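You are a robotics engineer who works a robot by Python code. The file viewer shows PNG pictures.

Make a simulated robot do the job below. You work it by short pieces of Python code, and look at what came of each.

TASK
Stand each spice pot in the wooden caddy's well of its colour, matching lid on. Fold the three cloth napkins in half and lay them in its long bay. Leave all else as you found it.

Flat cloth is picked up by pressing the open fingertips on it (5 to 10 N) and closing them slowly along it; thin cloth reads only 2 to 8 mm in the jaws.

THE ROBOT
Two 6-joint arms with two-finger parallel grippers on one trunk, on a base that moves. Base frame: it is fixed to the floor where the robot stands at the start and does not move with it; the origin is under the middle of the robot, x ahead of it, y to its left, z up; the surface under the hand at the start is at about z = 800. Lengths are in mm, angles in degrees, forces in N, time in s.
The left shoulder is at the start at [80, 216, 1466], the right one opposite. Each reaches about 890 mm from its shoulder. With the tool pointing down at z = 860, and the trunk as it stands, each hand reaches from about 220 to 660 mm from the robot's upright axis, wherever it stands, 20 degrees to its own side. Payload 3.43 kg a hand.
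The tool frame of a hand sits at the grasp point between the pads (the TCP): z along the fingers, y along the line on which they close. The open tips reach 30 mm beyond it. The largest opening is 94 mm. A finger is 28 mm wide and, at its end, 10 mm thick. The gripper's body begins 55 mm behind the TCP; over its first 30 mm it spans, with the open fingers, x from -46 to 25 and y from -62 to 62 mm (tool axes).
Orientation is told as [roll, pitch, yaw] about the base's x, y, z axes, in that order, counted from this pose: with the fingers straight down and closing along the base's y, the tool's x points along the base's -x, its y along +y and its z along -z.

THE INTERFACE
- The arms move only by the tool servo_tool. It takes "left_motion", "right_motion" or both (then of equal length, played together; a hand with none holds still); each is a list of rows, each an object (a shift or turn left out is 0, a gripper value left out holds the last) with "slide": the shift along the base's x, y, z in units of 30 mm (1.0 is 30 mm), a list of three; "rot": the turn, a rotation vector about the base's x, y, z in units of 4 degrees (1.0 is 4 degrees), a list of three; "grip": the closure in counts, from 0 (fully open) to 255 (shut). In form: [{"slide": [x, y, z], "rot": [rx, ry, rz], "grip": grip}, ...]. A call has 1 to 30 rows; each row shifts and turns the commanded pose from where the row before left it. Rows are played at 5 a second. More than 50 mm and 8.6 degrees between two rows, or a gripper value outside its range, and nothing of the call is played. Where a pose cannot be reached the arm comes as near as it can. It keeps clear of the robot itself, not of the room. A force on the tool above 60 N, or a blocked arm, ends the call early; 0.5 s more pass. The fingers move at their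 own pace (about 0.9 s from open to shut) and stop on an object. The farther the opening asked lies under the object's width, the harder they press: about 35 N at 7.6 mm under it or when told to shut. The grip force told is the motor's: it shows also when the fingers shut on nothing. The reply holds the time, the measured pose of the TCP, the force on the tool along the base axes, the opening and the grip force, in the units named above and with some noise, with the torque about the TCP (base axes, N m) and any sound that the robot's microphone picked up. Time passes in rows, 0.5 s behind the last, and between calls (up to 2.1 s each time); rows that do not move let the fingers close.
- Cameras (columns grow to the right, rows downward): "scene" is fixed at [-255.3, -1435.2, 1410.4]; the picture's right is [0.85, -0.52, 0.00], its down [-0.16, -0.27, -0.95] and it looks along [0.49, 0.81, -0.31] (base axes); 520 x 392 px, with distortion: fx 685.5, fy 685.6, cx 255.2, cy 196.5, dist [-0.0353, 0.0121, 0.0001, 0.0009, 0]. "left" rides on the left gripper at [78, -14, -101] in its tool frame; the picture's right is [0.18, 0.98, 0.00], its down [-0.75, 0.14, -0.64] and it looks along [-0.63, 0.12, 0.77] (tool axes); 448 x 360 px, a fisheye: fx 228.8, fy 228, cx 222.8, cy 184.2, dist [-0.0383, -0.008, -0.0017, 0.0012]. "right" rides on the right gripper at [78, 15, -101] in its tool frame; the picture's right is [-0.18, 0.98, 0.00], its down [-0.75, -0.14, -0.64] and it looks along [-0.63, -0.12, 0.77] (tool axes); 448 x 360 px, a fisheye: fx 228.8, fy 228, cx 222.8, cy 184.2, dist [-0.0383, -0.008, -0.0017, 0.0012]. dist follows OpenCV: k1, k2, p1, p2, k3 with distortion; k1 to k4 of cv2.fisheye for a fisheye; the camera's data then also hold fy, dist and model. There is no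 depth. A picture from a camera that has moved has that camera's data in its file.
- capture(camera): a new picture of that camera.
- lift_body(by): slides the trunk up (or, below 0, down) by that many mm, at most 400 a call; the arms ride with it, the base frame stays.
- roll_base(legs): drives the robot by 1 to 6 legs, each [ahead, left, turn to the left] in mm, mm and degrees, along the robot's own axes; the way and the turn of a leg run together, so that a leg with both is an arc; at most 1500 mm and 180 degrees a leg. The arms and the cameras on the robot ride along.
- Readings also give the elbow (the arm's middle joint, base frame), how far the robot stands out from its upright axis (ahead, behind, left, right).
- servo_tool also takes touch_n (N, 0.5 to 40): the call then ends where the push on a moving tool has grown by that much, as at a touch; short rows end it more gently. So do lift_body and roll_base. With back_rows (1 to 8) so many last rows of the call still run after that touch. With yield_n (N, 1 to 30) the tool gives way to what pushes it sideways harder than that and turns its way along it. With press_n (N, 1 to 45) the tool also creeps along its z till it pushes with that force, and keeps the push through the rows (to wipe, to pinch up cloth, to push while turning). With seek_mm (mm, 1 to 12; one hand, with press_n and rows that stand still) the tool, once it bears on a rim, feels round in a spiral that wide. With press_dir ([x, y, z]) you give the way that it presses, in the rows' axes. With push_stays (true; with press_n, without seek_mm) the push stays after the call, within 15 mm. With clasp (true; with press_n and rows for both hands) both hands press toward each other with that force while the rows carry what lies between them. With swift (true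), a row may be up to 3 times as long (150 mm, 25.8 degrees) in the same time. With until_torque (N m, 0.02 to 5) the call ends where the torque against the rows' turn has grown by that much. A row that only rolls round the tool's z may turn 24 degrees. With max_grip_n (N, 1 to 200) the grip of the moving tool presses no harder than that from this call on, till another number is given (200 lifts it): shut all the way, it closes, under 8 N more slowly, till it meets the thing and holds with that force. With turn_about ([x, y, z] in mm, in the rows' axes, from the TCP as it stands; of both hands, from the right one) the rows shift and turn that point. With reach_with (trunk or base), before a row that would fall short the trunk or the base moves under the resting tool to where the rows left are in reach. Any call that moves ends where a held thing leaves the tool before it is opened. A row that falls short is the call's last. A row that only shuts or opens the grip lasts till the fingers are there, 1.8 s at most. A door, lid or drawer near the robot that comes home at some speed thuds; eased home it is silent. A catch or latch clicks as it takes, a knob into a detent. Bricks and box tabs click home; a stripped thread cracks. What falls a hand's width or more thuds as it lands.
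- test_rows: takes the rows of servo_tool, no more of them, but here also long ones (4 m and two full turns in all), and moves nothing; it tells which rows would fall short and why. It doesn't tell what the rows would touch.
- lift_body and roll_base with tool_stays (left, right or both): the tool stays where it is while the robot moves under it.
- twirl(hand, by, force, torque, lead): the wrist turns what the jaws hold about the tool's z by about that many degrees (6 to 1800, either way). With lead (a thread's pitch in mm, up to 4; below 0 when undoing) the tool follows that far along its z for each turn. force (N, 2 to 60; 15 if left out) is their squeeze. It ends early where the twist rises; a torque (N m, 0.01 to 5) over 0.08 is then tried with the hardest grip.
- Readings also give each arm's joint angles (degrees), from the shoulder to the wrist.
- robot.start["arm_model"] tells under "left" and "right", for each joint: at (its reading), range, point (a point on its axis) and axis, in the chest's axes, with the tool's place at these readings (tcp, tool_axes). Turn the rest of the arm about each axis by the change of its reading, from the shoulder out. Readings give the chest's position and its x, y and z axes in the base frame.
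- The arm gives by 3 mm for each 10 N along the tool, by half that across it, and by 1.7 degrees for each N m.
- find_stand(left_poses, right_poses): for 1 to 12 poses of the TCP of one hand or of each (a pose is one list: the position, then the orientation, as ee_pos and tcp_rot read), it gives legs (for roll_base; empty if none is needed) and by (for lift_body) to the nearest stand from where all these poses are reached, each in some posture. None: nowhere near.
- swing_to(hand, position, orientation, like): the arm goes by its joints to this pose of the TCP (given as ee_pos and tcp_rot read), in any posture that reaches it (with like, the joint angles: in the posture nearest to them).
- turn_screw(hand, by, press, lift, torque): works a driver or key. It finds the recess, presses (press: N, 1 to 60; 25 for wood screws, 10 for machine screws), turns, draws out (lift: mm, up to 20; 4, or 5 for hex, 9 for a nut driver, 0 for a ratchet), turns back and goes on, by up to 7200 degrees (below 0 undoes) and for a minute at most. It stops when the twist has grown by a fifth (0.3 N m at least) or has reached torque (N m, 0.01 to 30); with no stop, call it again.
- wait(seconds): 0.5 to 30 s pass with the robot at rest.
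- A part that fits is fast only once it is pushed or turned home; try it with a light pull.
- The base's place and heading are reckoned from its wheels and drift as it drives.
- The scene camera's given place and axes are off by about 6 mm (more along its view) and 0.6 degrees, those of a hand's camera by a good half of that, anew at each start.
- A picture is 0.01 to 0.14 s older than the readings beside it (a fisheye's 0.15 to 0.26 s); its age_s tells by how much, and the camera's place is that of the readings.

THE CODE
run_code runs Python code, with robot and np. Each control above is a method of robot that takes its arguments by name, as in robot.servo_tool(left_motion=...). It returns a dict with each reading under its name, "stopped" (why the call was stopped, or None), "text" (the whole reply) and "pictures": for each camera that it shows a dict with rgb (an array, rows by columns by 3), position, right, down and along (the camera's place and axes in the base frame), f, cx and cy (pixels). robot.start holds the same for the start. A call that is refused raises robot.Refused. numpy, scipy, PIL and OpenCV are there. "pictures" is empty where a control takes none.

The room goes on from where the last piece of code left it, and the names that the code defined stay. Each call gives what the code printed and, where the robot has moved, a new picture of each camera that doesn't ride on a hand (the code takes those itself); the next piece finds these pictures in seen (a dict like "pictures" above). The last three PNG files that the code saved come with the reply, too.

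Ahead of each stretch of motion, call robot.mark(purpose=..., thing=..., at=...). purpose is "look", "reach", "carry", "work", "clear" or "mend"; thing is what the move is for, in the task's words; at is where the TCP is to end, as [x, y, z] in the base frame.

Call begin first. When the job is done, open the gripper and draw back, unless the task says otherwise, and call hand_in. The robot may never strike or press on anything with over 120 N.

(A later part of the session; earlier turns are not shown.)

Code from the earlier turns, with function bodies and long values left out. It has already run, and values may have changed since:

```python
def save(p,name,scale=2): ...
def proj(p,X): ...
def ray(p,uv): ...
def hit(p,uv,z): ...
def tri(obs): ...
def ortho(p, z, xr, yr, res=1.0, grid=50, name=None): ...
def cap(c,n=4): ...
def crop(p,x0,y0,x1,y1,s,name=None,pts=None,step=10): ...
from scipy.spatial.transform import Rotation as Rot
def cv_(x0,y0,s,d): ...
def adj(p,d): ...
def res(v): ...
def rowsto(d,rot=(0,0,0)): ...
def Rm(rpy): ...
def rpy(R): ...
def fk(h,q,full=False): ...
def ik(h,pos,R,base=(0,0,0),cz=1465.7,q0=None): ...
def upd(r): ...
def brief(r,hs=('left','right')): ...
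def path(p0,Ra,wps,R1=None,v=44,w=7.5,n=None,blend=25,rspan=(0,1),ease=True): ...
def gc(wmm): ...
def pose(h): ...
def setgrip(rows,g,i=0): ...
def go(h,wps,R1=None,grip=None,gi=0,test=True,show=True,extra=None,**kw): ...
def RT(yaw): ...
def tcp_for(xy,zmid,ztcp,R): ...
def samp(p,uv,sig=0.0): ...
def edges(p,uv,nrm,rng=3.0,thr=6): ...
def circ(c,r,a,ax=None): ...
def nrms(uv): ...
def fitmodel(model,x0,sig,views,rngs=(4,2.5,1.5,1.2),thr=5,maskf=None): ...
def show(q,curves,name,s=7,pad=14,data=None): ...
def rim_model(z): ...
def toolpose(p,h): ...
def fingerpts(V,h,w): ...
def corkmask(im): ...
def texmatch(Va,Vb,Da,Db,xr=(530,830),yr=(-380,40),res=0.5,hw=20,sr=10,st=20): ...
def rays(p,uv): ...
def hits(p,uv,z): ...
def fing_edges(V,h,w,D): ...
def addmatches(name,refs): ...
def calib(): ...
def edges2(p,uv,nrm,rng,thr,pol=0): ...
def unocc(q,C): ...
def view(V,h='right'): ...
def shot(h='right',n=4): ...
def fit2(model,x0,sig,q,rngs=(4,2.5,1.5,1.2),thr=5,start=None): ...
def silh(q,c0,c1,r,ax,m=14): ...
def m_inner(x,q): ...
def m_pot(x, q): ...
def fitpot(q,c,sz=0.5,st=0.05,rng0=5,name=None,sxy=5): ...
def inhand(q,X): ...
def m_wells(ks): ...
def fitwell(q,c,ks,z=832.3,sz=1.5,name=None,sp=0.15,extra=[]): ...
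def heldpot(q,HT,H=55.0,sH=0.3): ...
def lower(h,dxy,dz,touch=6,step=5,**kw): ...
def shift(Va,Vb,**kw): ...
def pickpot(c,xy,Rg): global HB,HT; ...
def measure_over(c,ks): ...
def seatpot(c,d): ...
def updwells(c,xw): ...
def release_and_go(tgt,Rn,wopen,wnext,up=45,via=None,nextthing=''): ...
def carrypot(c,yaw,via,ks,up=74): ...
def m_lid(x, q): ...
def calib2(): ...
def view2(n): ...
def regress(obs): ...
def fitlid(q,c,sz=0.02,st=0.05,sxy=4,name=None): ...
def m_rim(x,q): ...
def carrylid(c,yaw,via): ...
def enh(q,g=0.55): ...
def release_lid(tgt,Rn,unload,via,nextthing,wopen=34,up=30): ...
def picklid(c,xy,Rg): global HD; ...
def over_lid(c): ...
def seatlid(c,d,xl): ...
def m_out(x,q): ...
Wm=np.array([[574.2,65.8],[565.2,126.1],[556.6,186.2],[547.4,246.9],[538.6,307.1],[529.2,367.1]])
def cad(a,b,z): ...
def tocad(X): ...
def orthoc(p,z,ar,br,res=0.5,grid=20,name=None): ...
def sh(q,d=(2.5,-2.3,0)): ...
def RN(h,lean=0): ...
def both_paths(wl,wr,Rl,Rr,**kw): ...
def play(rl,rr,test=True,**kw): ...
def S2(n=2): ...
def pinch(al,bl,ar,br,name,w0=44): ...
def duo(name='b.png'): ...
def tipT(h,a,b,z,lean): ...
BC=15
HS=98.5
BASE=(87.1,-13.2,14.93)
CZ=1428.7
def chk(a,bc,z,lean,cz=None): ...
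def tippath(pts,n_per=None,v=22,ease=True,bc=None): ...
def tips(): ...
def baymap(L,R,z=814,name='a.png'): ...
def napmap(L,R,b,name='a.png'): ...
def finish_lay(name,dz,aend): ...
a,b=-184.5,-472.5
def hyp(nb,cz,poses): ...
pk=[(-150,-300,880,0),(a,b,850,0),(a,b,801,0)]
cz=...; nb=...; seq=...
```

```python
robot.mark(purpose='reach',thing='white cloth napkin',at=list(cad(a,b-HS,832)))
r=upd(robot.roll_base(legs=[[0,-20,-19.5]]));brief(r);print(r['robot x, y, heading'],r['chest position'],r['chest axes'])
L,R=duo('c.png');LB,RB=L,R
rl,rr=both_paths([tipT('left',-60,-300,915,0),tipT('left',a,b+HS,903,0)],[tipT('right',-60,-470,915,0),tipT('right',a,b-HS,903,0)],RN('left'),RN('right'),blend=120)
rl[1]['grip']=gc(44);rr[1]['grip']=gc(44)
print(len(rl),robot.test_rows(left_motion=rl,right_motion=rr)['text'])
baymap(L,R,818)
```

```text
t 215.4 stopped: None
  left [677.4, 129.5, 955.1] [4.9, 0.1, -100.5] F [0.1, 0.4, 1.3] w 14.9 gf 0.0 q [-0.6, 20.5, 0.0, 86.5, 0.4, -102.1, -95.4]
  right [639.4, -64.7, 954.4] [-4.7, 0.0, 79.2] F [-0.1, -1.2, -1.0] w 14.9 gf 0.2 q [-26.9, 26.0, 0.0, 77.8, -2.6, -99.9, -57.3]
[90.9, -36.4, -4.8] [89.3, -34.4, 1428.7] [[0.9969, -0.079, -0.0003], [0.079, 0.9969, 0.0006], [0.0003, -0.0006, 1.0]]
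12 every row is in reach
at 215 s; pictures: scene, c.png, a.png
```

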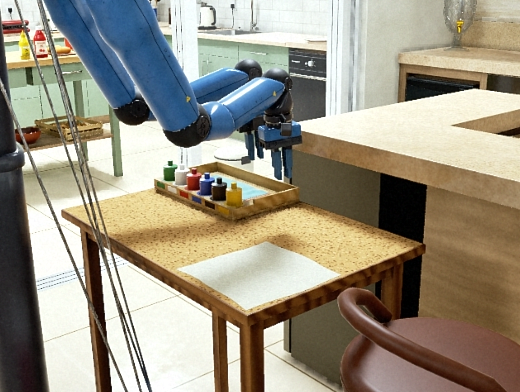

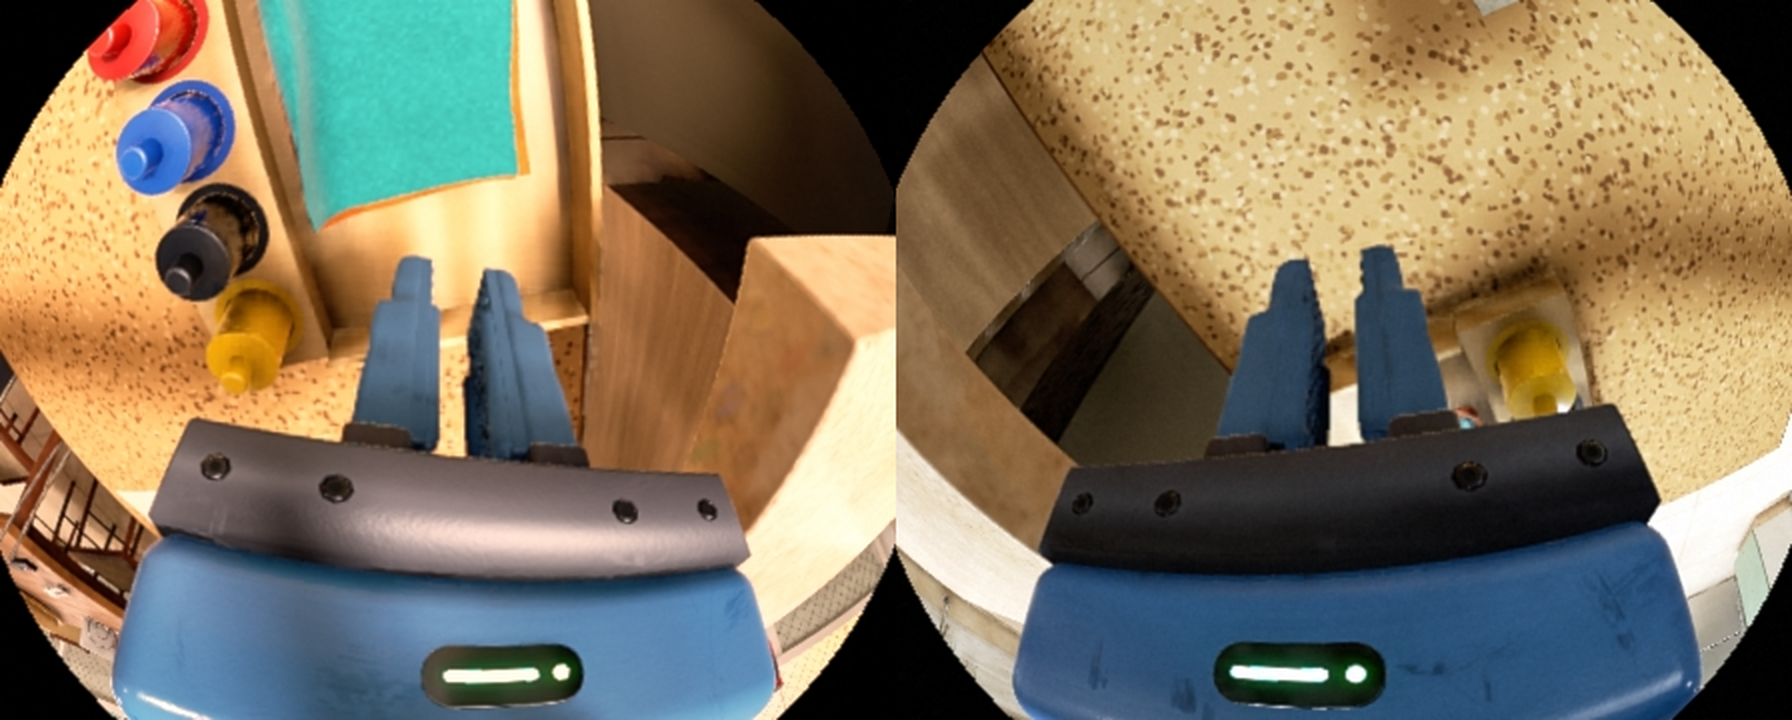

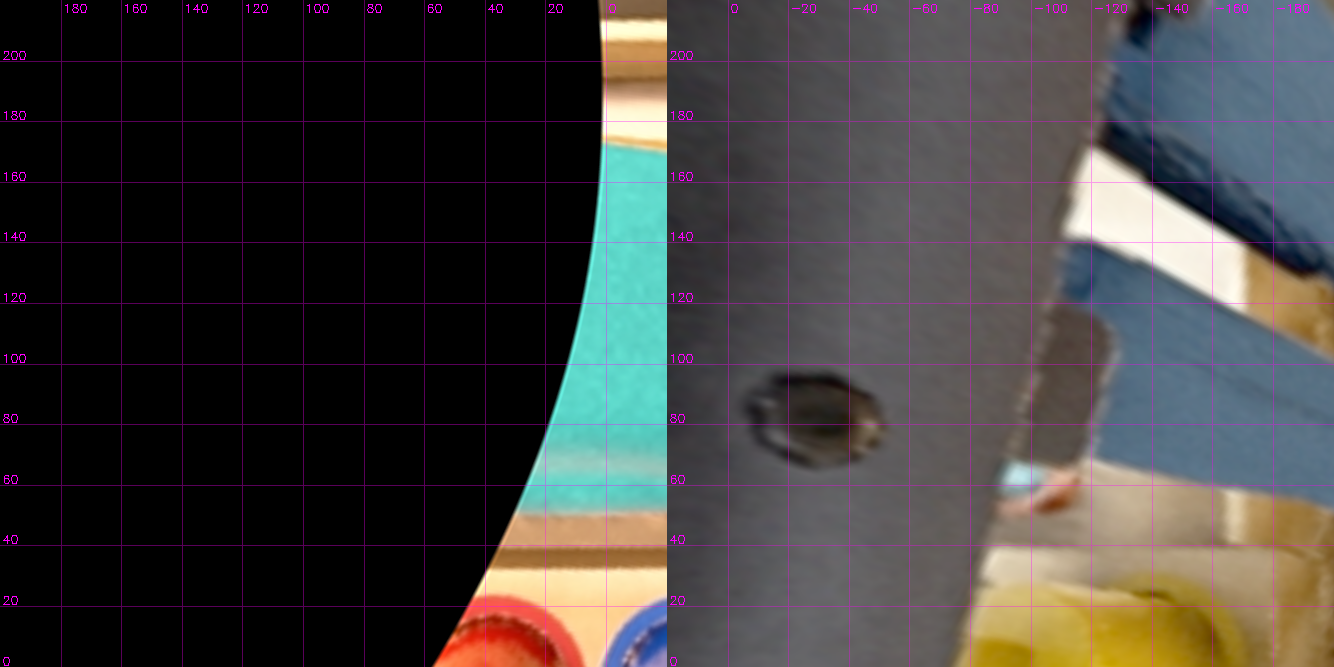

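```python
r=play(rl,rr,test=False)
r=upd(robot.lift_body(by=-53));brief(r);print(r['chest position']);tips()
BASE=(89.3,-34.4,-4.53);CZ=r['chest position'][2]
L,R=duo();napmap(L,R,b)
ql=view(LB,'left')
for c,i in (('yellow',0),('black',1),('blue',2),('red',3)):
    x,info=fitlid(ql,[*Wm[i],872],sxy=6);print(c,tocad(x[:3]),tocad([*Wm[i],872]),info[0])
orthoc(enh(ql,1.2),818,(0,220),(-200,40),0.3,name='c.png')
```

```text
t 218.2 stopped: None
  left [424.2, -180.2, 932.9] [-0.2, 0.1, -81.6] F [0.4, 0.2, 2.4] w 43.9 gf 0.0 q [-51.5, 12.3, 0.0, 94.4, 0.1, -106.8, -25.5]
  right [453.8, -374.5, 933.3] [-0.2, -0.1, 98.5] F [0.3, -1.3, -1.2] w 43.9 gf 0.1 q [17.2, -3.8, 0.0, 113.8, 0.2, -109.9, -120.1]
   ["left joints allow a turn about the tool's z of: [140.0, -190.0]", "right joints allow a turn about the tool's z of: [290.0, -50.0]"]
t 219.3 stopped: None
  left [424.5, -180.5, 880.8] [-0.2, 0.0, -81.6] F [0.6, -0.5, 0.4] w 43.9 gf 0.0 q [-51.5, 12.3, 0.0, 94.5, 0.2, -106.9, -25.5]
  right [453.8, -375.0, 880.6] [-0.2, -0.1, 98.4] F [0.1, -0.9, -2.5] w 43.9 gf 0.1 q [17.2, -3.7, 0.0, 113.8, 0.1, -109.9, -120.1]
[89.1, -33.8, 1375.6]
left tip [-184.72 -373.86  850.8 ]
right tip [-184.26 -570.51  850.6 ]
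yellow [   0.7  -151.95  872.  ] [  -0.18 -152.38  872.  ] (53, 0.05, 0.68)
black [  0.38 -88.82 872.  ] [ -0.17 -91.41 872.  ] (57, -0.02, 0.95)
blue [  1.88 -29.23 872.  ] [  0.2 -30.7 872. ] (60, -0.02, 0.97)
red [  1.58  32.68 872.  ] [  0.07  30.69 872.  ] (23, -0.01, 0.91)
at 219 s; pictures: scene, b.png, a.png, c.png
```

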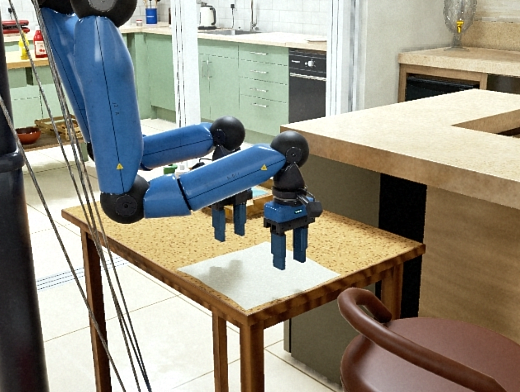

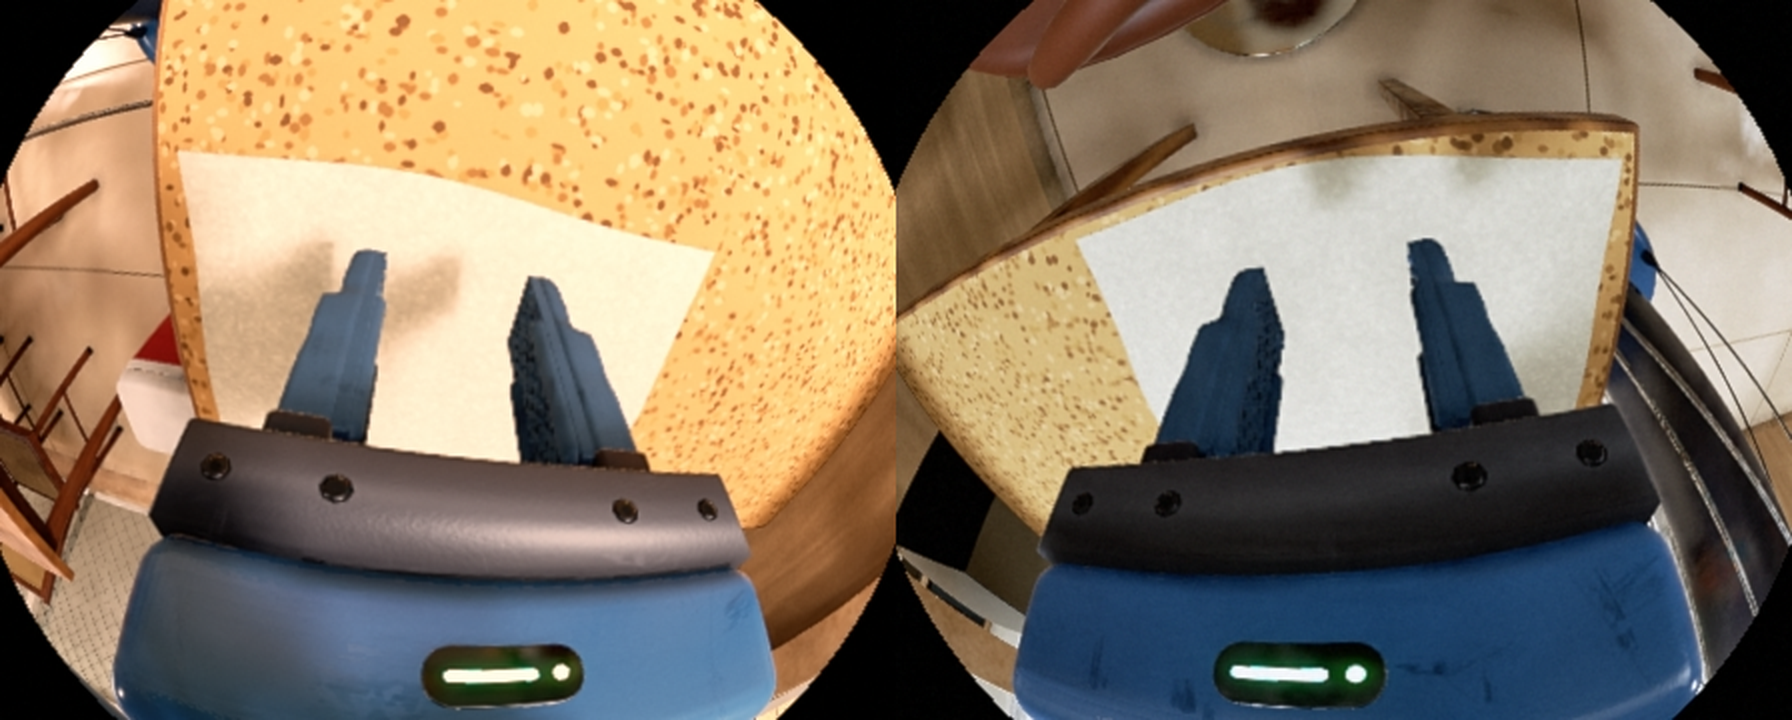

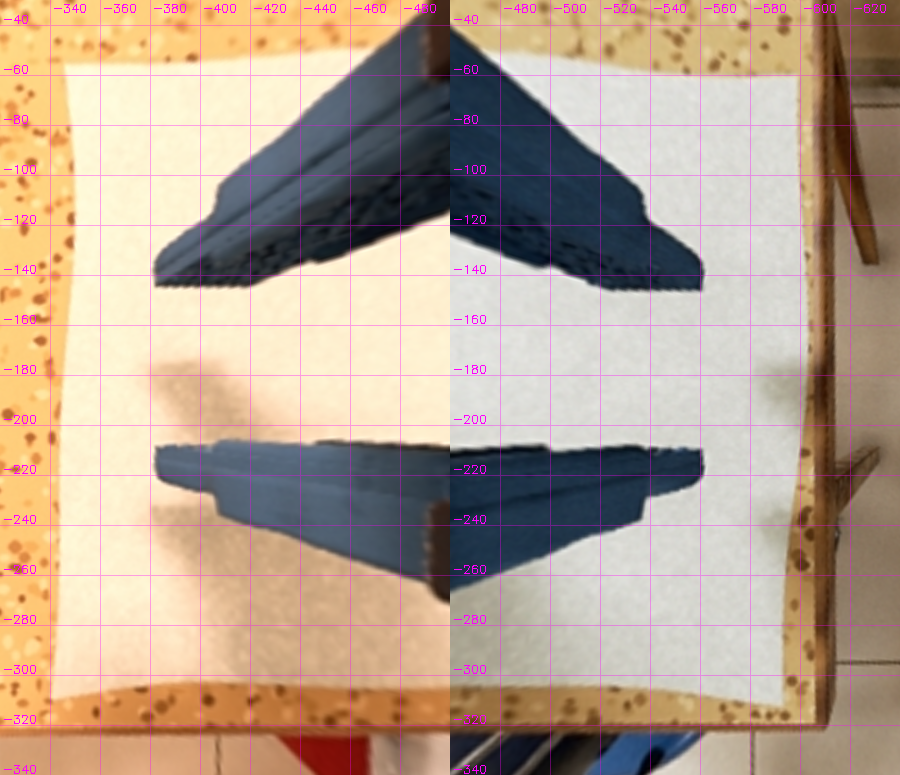

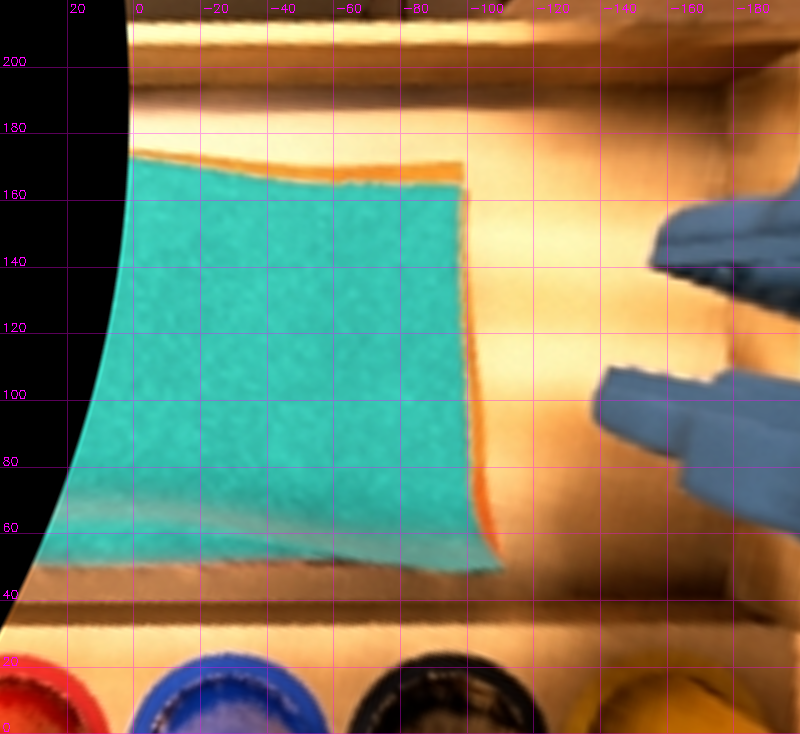

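```python
r=pinch(-183.5,-376,-185,-573,'white')
L,R=duo();napmap(L,R,b)
```

```text
t 220.5 stopped: None
  left [425.6, -182.3, 833.5] [0.1, -0.2, -81.6] F [0.4, 0.1, 2.3] w 43.9 gf 0.0 q [-51.6, 11.7, 0.0, 86.7, 0.0, -98.3, -25.5]
  right [453.1, -377.0, 833.7] [0.2, 0.3, 98.4] F [-1.2, -0.8, -0.1] w 43.9 gf 0.0 q [17.3, -4.8, 0.0, 106.3, -0.4, -101.6, -120.3]
   ["left joints allow a turn about the tool's z of: [140.0, -190.0]", "right joints allow a turn about the tool's z of: [290.0, -50.0]"]
t 229.5 stopped: None
  left [425.6, -182.5, 831.4] [0.4, -0.1, -81.4] F [1.4, 0.8, 8.7] w 2.0 gf 34.3 q [-51.7, 11.9, 0.0, 86.0, -0.3, -97.7, -25.2]
  right [452.9, -377.0, 831.2] [0.0, 0.4, 98.3] F [-0.5, -0.5, 8.0] w 2.3 gf 6.2 q [17.4, -4.8, 0.0, 105.8, -0.4, -100.8, -120.3]
   ["left joints allow a turn about the tool's z of: [140.0, -190.0]", "right joints allow a turn about the tool's z of: [290.0, -50.0]"]
at 230 s; pictures: scene, b.png, a.png
```

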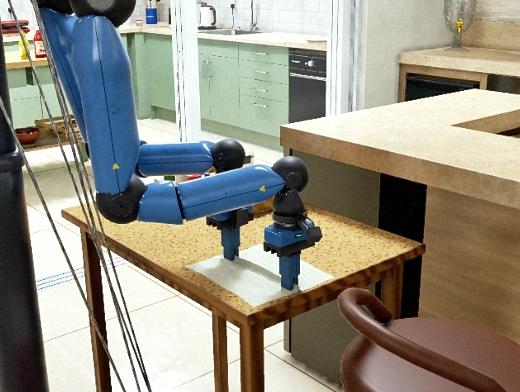

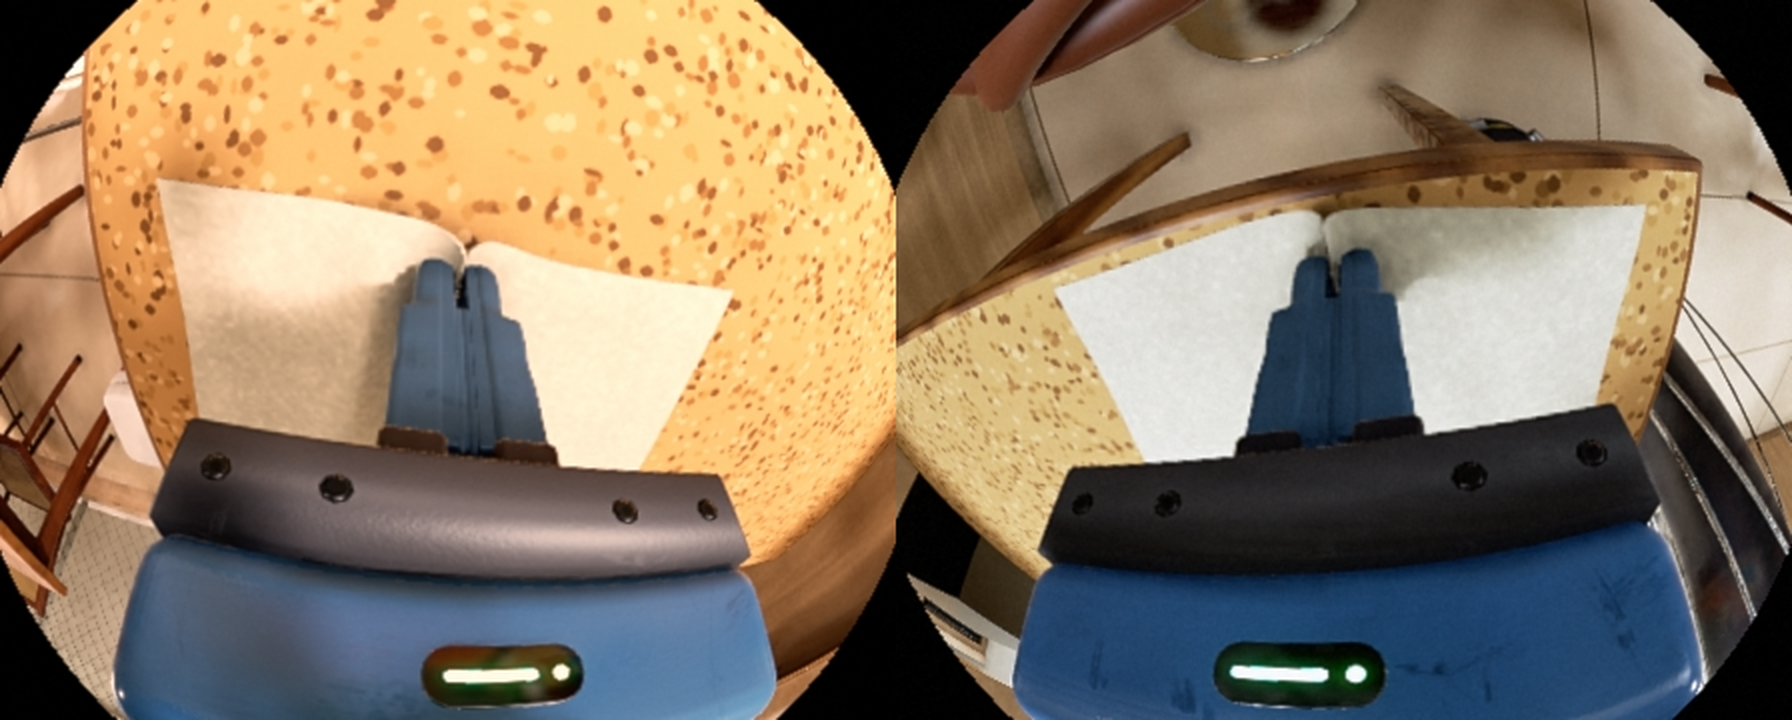

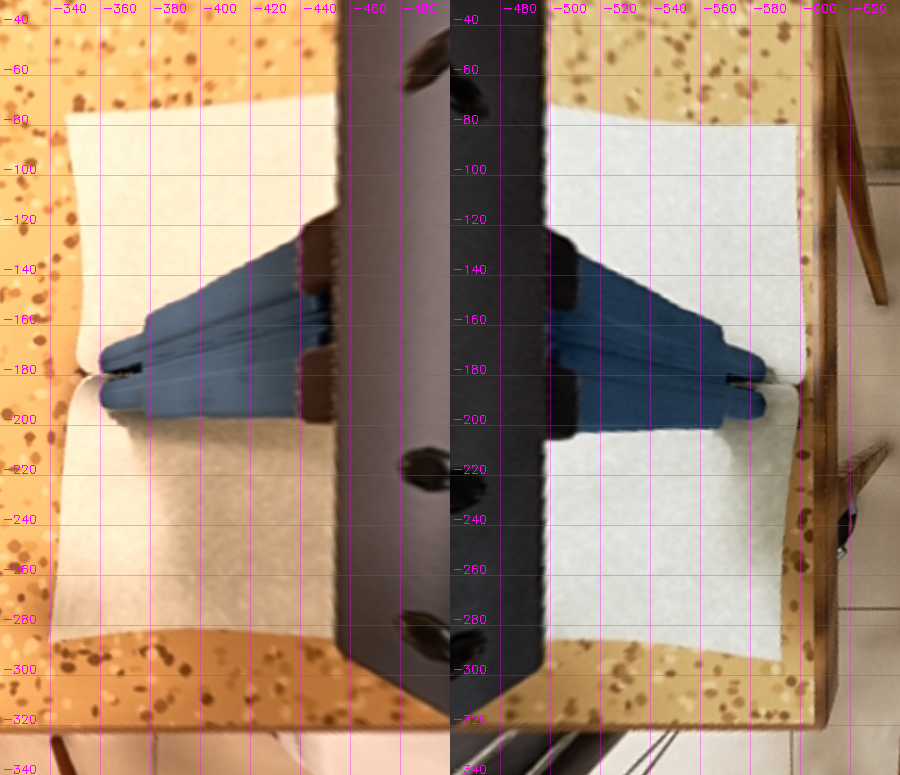

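```python
rl,rr=tippath([(-178,-473,872,4),(-120,-455,935,16),(0,-400,965,21),(90,-290,975,22),(125,-120,975,23),(150,0,964,24),(170,BC+1,942,25)],v=31)
print(len(rl))
t=robot.test_rows(left_motion=rl[:30],right_motion=rr[:30])['text'];print(t)
if t.startswith('every') and len(rl)<=30:
    robot.mark(purpose='carry',thing='white cloth napkin',at=list(tipT('right',70,BC-HS,840,18)))
    k=min(2,30-len(rl))
    r=play(rl+S2(k),rr+S2(k),test=False);tips()
    L,R=duo();baymap(L,R,820)
    S=cap('scene',4);crop(S,140,100,320,235,7,'c.png')
```

```text
28
every row is in reach
t 235.6 stopped: None
  left [690.8, 354.0, 966.7] [24.6, 0.4, -81.6] F [2.6, -1.7, 1.3] w 2.0 gf 35.2 q [25.9, 18.7, 0.0, 97.9, 5.0, -92.5, -101.8]
  right [719.7, 158.4, 965.7] [-24.5, -0.1, 98.9] F [-0.9, -0.5, -2.0] w 2.3 gf 6.5 q [-44.1, 52.3, 0.0, 38.9, -12.9, -70.1, -57.2]
   ["left joints allow a turn about the tool's z of: [70.0, -270.0]", "right joints allow a turn about the tool's z of: [230.0, -110.0]"]
left tip [170.2  115.61 939.42]
right tip [169.85 -82.15 938.4 ]
at 236 s; pictures: scene, b.png, a.png, c.png
```

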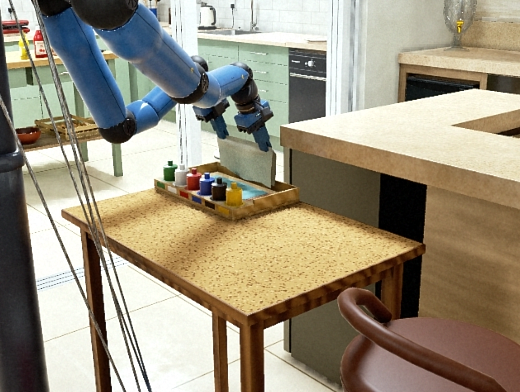

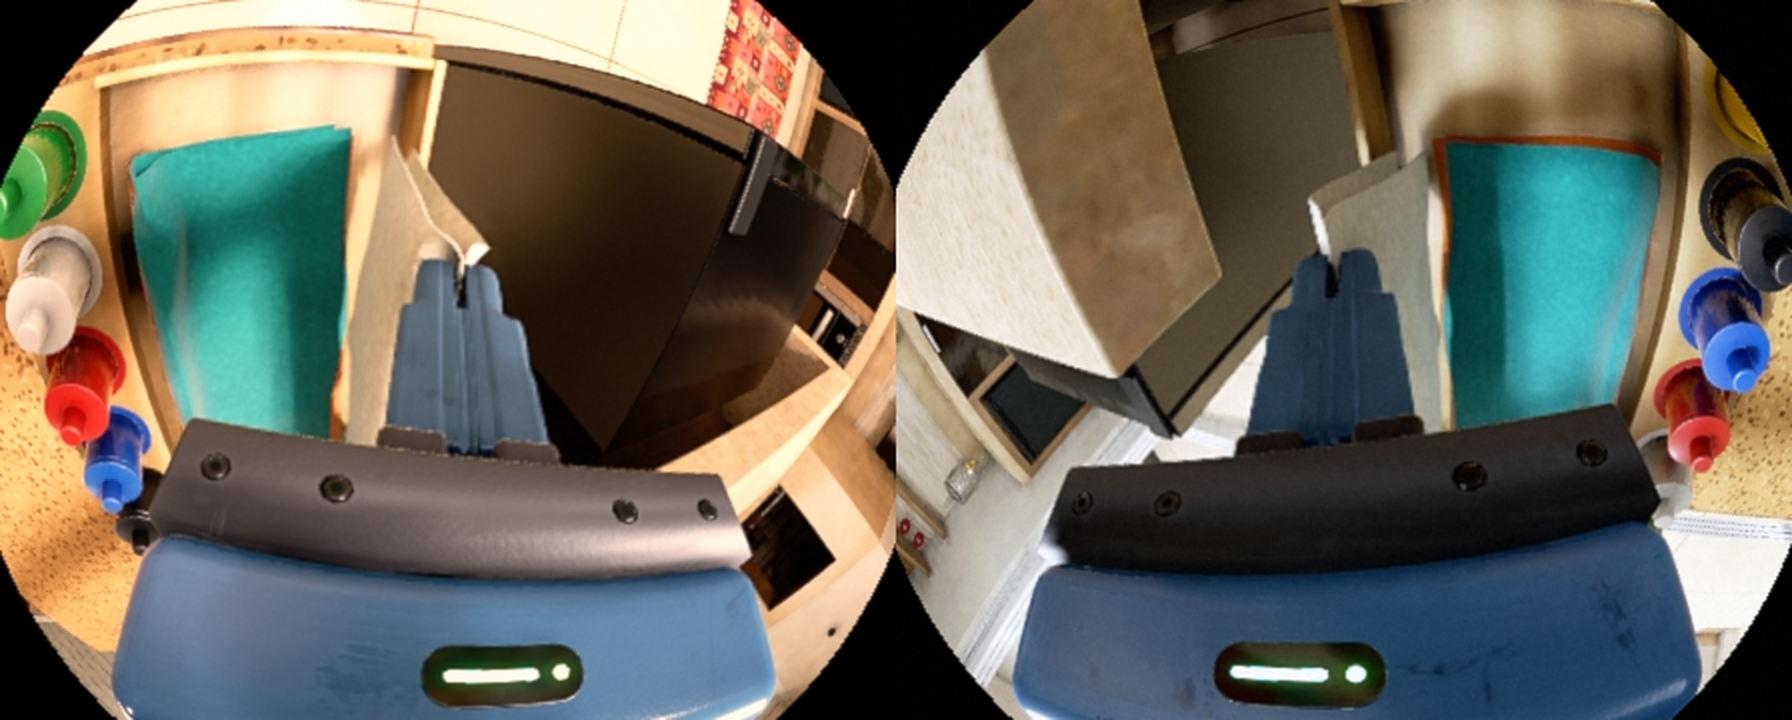

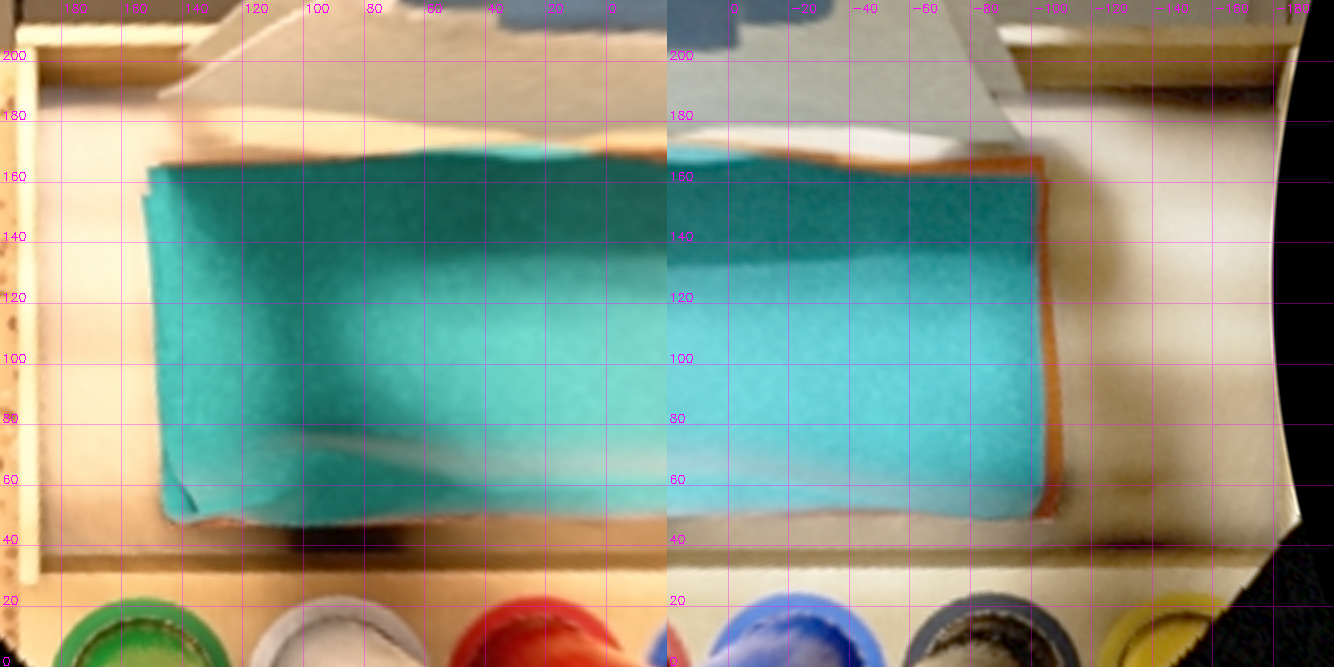

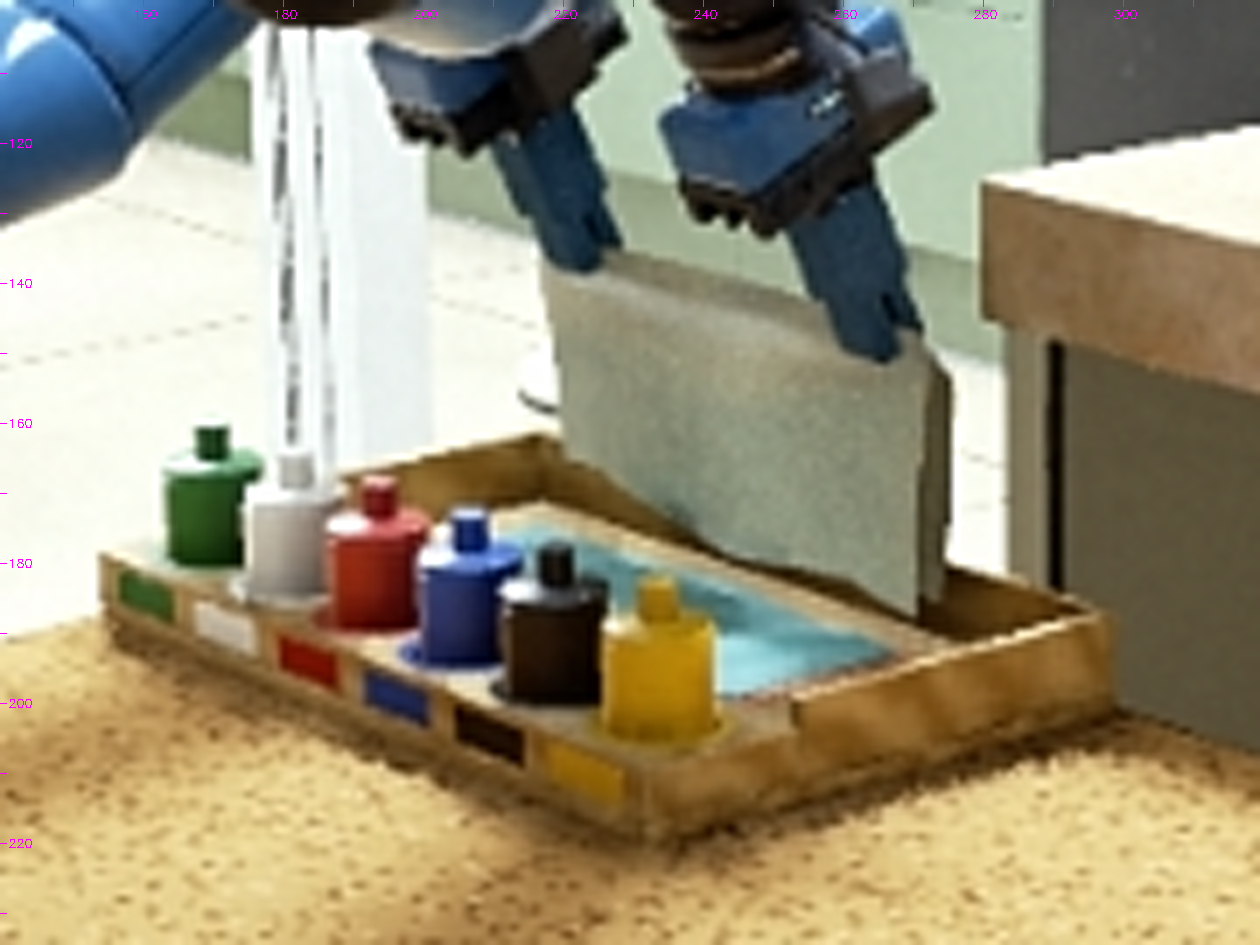

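```python
q=view(R);t,Rt=q['tool']
for uv in [(241,135),(241.5,145),(248.5,146.5),(258,209),(263,210)]:
    d=Rt.T@ray(q,uv);o=Rt.T@(q['position']-t);print(uv,o+d*(14-o[0])/d[0])
rl,rr=tippath([(171,BC+1,925,25),(156,BC+1,918,25),(134,BC+1,902,24),(118,BC+1,886,24)],v=10)
r=play(rl+S2(1),rr+S2(1));tips()
L,R=duo();baymap(L,R,819)
```

```text
(241, 135) [14.   13.04 13.22]
(241.5, 145) [14.   12.59  2.31]
(248.5, 146.5) [14.   15.99 -0.18]
(258, 209) [ 14.    15.75 -43.15]
(263, 210) [ 14.    17.45 -43.97]
t 238.7 stopped: None
  left [639.8, 345.1, 914.1] [24.3, 0.1, -81.1] F [1.1, 0.1, 1.5] w 2.0 gf 35.0 q [27.5, 8.9, 0.0, 101.9, 5.7, -87.1, -103.2]
  right [668.6, 150.1, 912.6] [-24.3, 0.0, 98.7] F [-1.1, 1.3, -1.5] w 2.3 gf 6.5 q [-46.7, 41.1, 0.0, 50.7, -13.8, -71.6, -54.5]
   ["left joints allow a turn about the tool's z of: [60.0, -270.0]", "right joints allow a turn about the tool's z of: [220.0, -110.0]"]
left tip [118.3  114.3  886.76]
right tip [117.98 -82.9  885.26]
at 239 s; pictures: scene, b.png, a.png
```

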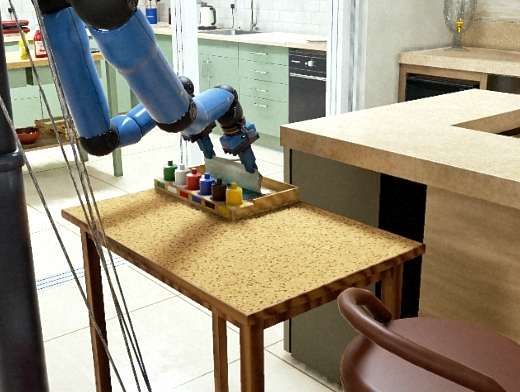

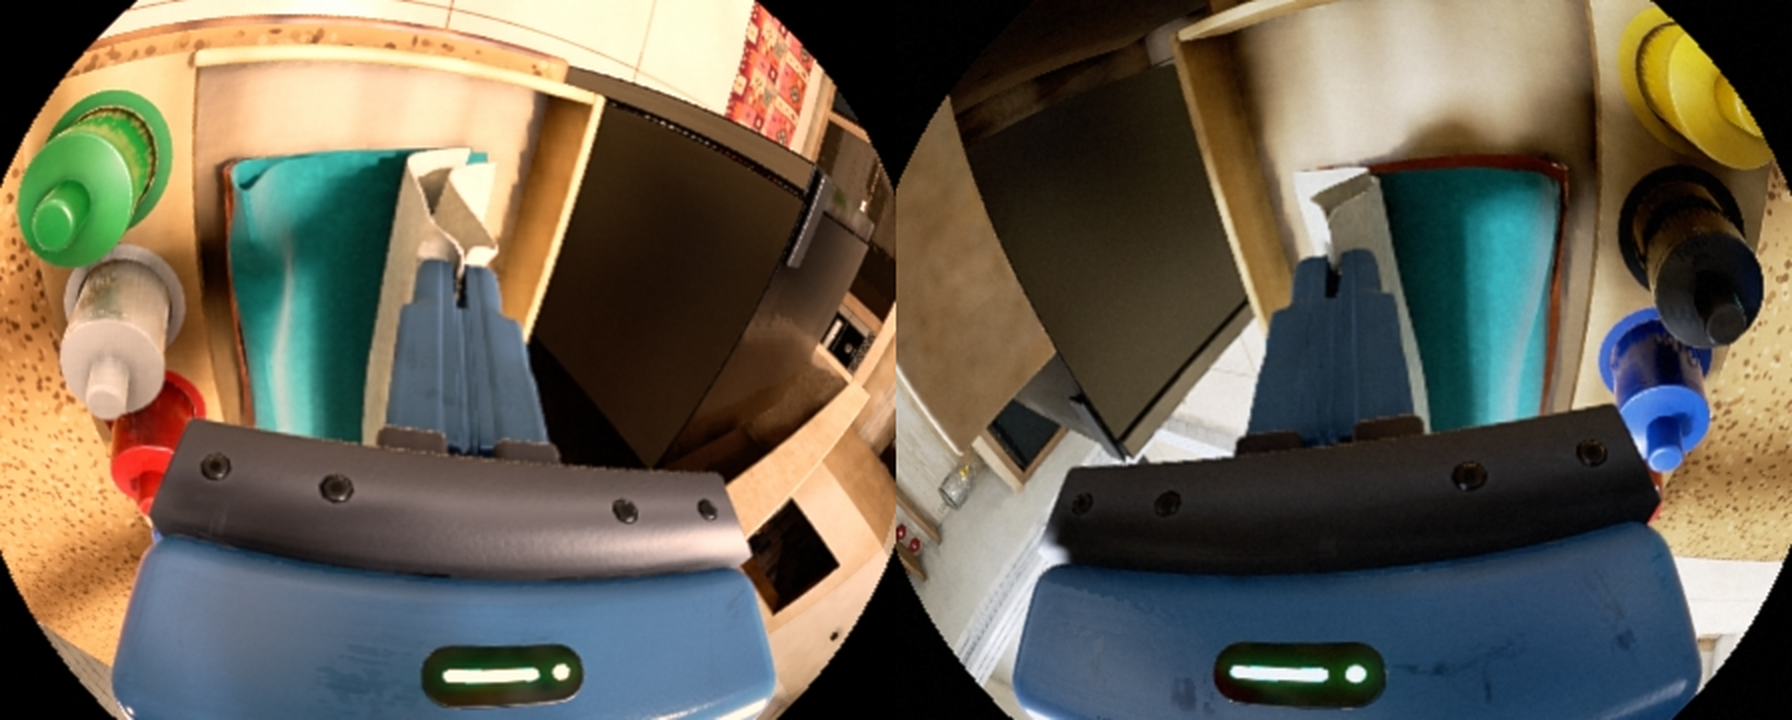

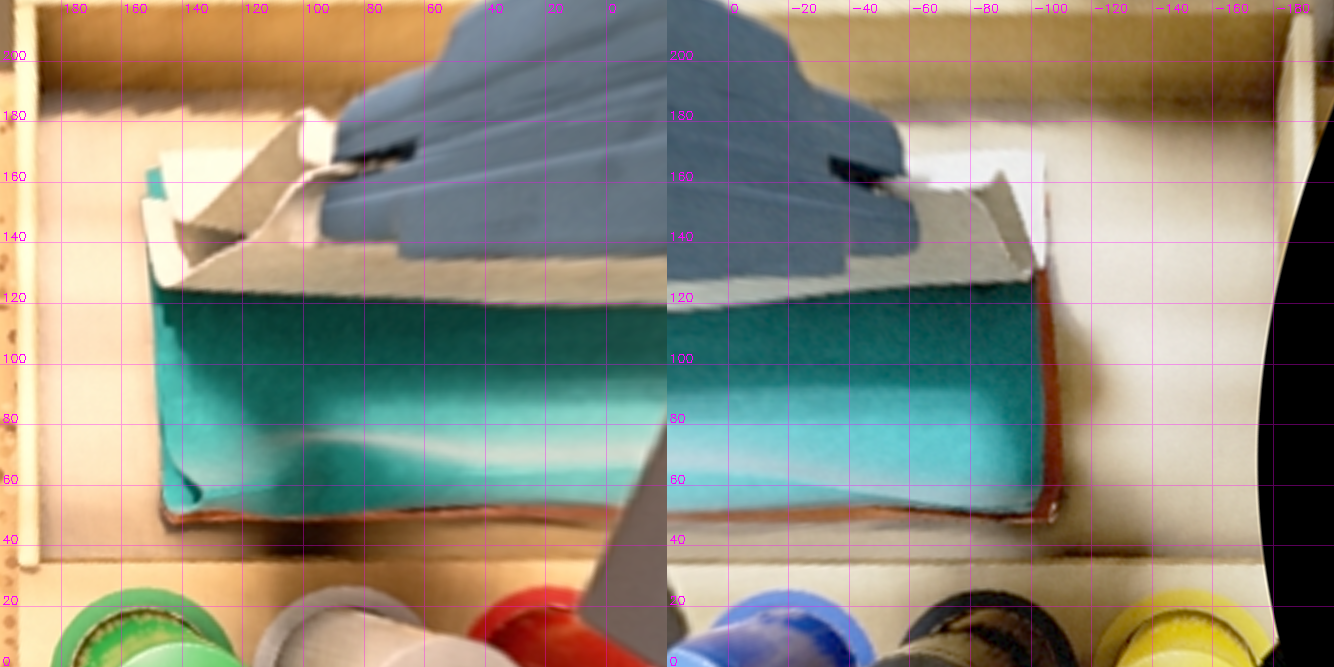

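```python
rl,rr=tippath([(94,BC+1,862,22),(74,BC+1,842,19),(60.5,BC+1,835,17)],v=11)
r=play(rl+S2(1),rr+S2(1));tips()
L0,R0_=duo('c.png')
robot.mark(purpose='clear',thing='white cloth napkin',at=list(tipT('right',60,BC-HS,920,15)))
rl,rr=tippath([(60.5,BC+1,856,14),(62,BC+1,890,13),(62,BC+1,915,13)],v=25)
r=play([{'grip':gc(13)}]+rl+S2(2),[{'grip':gc(13)}]+rr+S2(2));tips()
L,R=duo();baymap(L,R,822)
```

```text
t 241.1 stopped: None
  left [585.6, 338.0, 863.2] [16.9, -0.3, -81.7] F [2.0, -0.9, 0.1] w 2.0 gf 34.6 q [29.1, 3.2, 0.0, 101.2, 5.0, -88.3, -105.6]
  right [615.3, 142.7, 863.4] [-17.2, -0.2, 98.3] F [0.1, -0.4, -1.1] w 2.3 gf 5.7 q [-48.4, 36.1, 0.0, 52.4, -10.1, -74.5, -52.9]
   ["left joints allow a turn about the tool's z of: [60.0, -270.0]", "right joints allow a turn about the tool's z of: [220.0, -120.0]"]
left tip [ 60.03 114.97 834.5 ]
right tip [ 60.7  -82.32 834.74]
t 243.5 stopped: None
  left [589.4, 337.8, 944.7] [13.1, 0.1, -81.7] F [0.7, -1.3, -0.2] w 12.9 gf 0.1 q [28.1, 9.1, 0.0, 109.7, 3.5, -106.1, -103.9]
  right [619.0, 142.6, 944.6] [-12.9, 0.1, 98.3] F [-0.3, 0.5, -0.9] w 13.2 gf 0.0 q [-47.4, 38.9, 0.0, 62.6, -7.4, -90.9, -56.3]
   ["left joints allow a turn about the tool's z of: [60.0, -270.0]", "right joints allow a turn about the tool's z of: [220.0, -110.0]"]
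left tip [ 61.83 114.42 915.48]
right tip [ 62.17 -83.11 915.36]
at 244 s; pictures: scene, c.png, b.png, a.png
```

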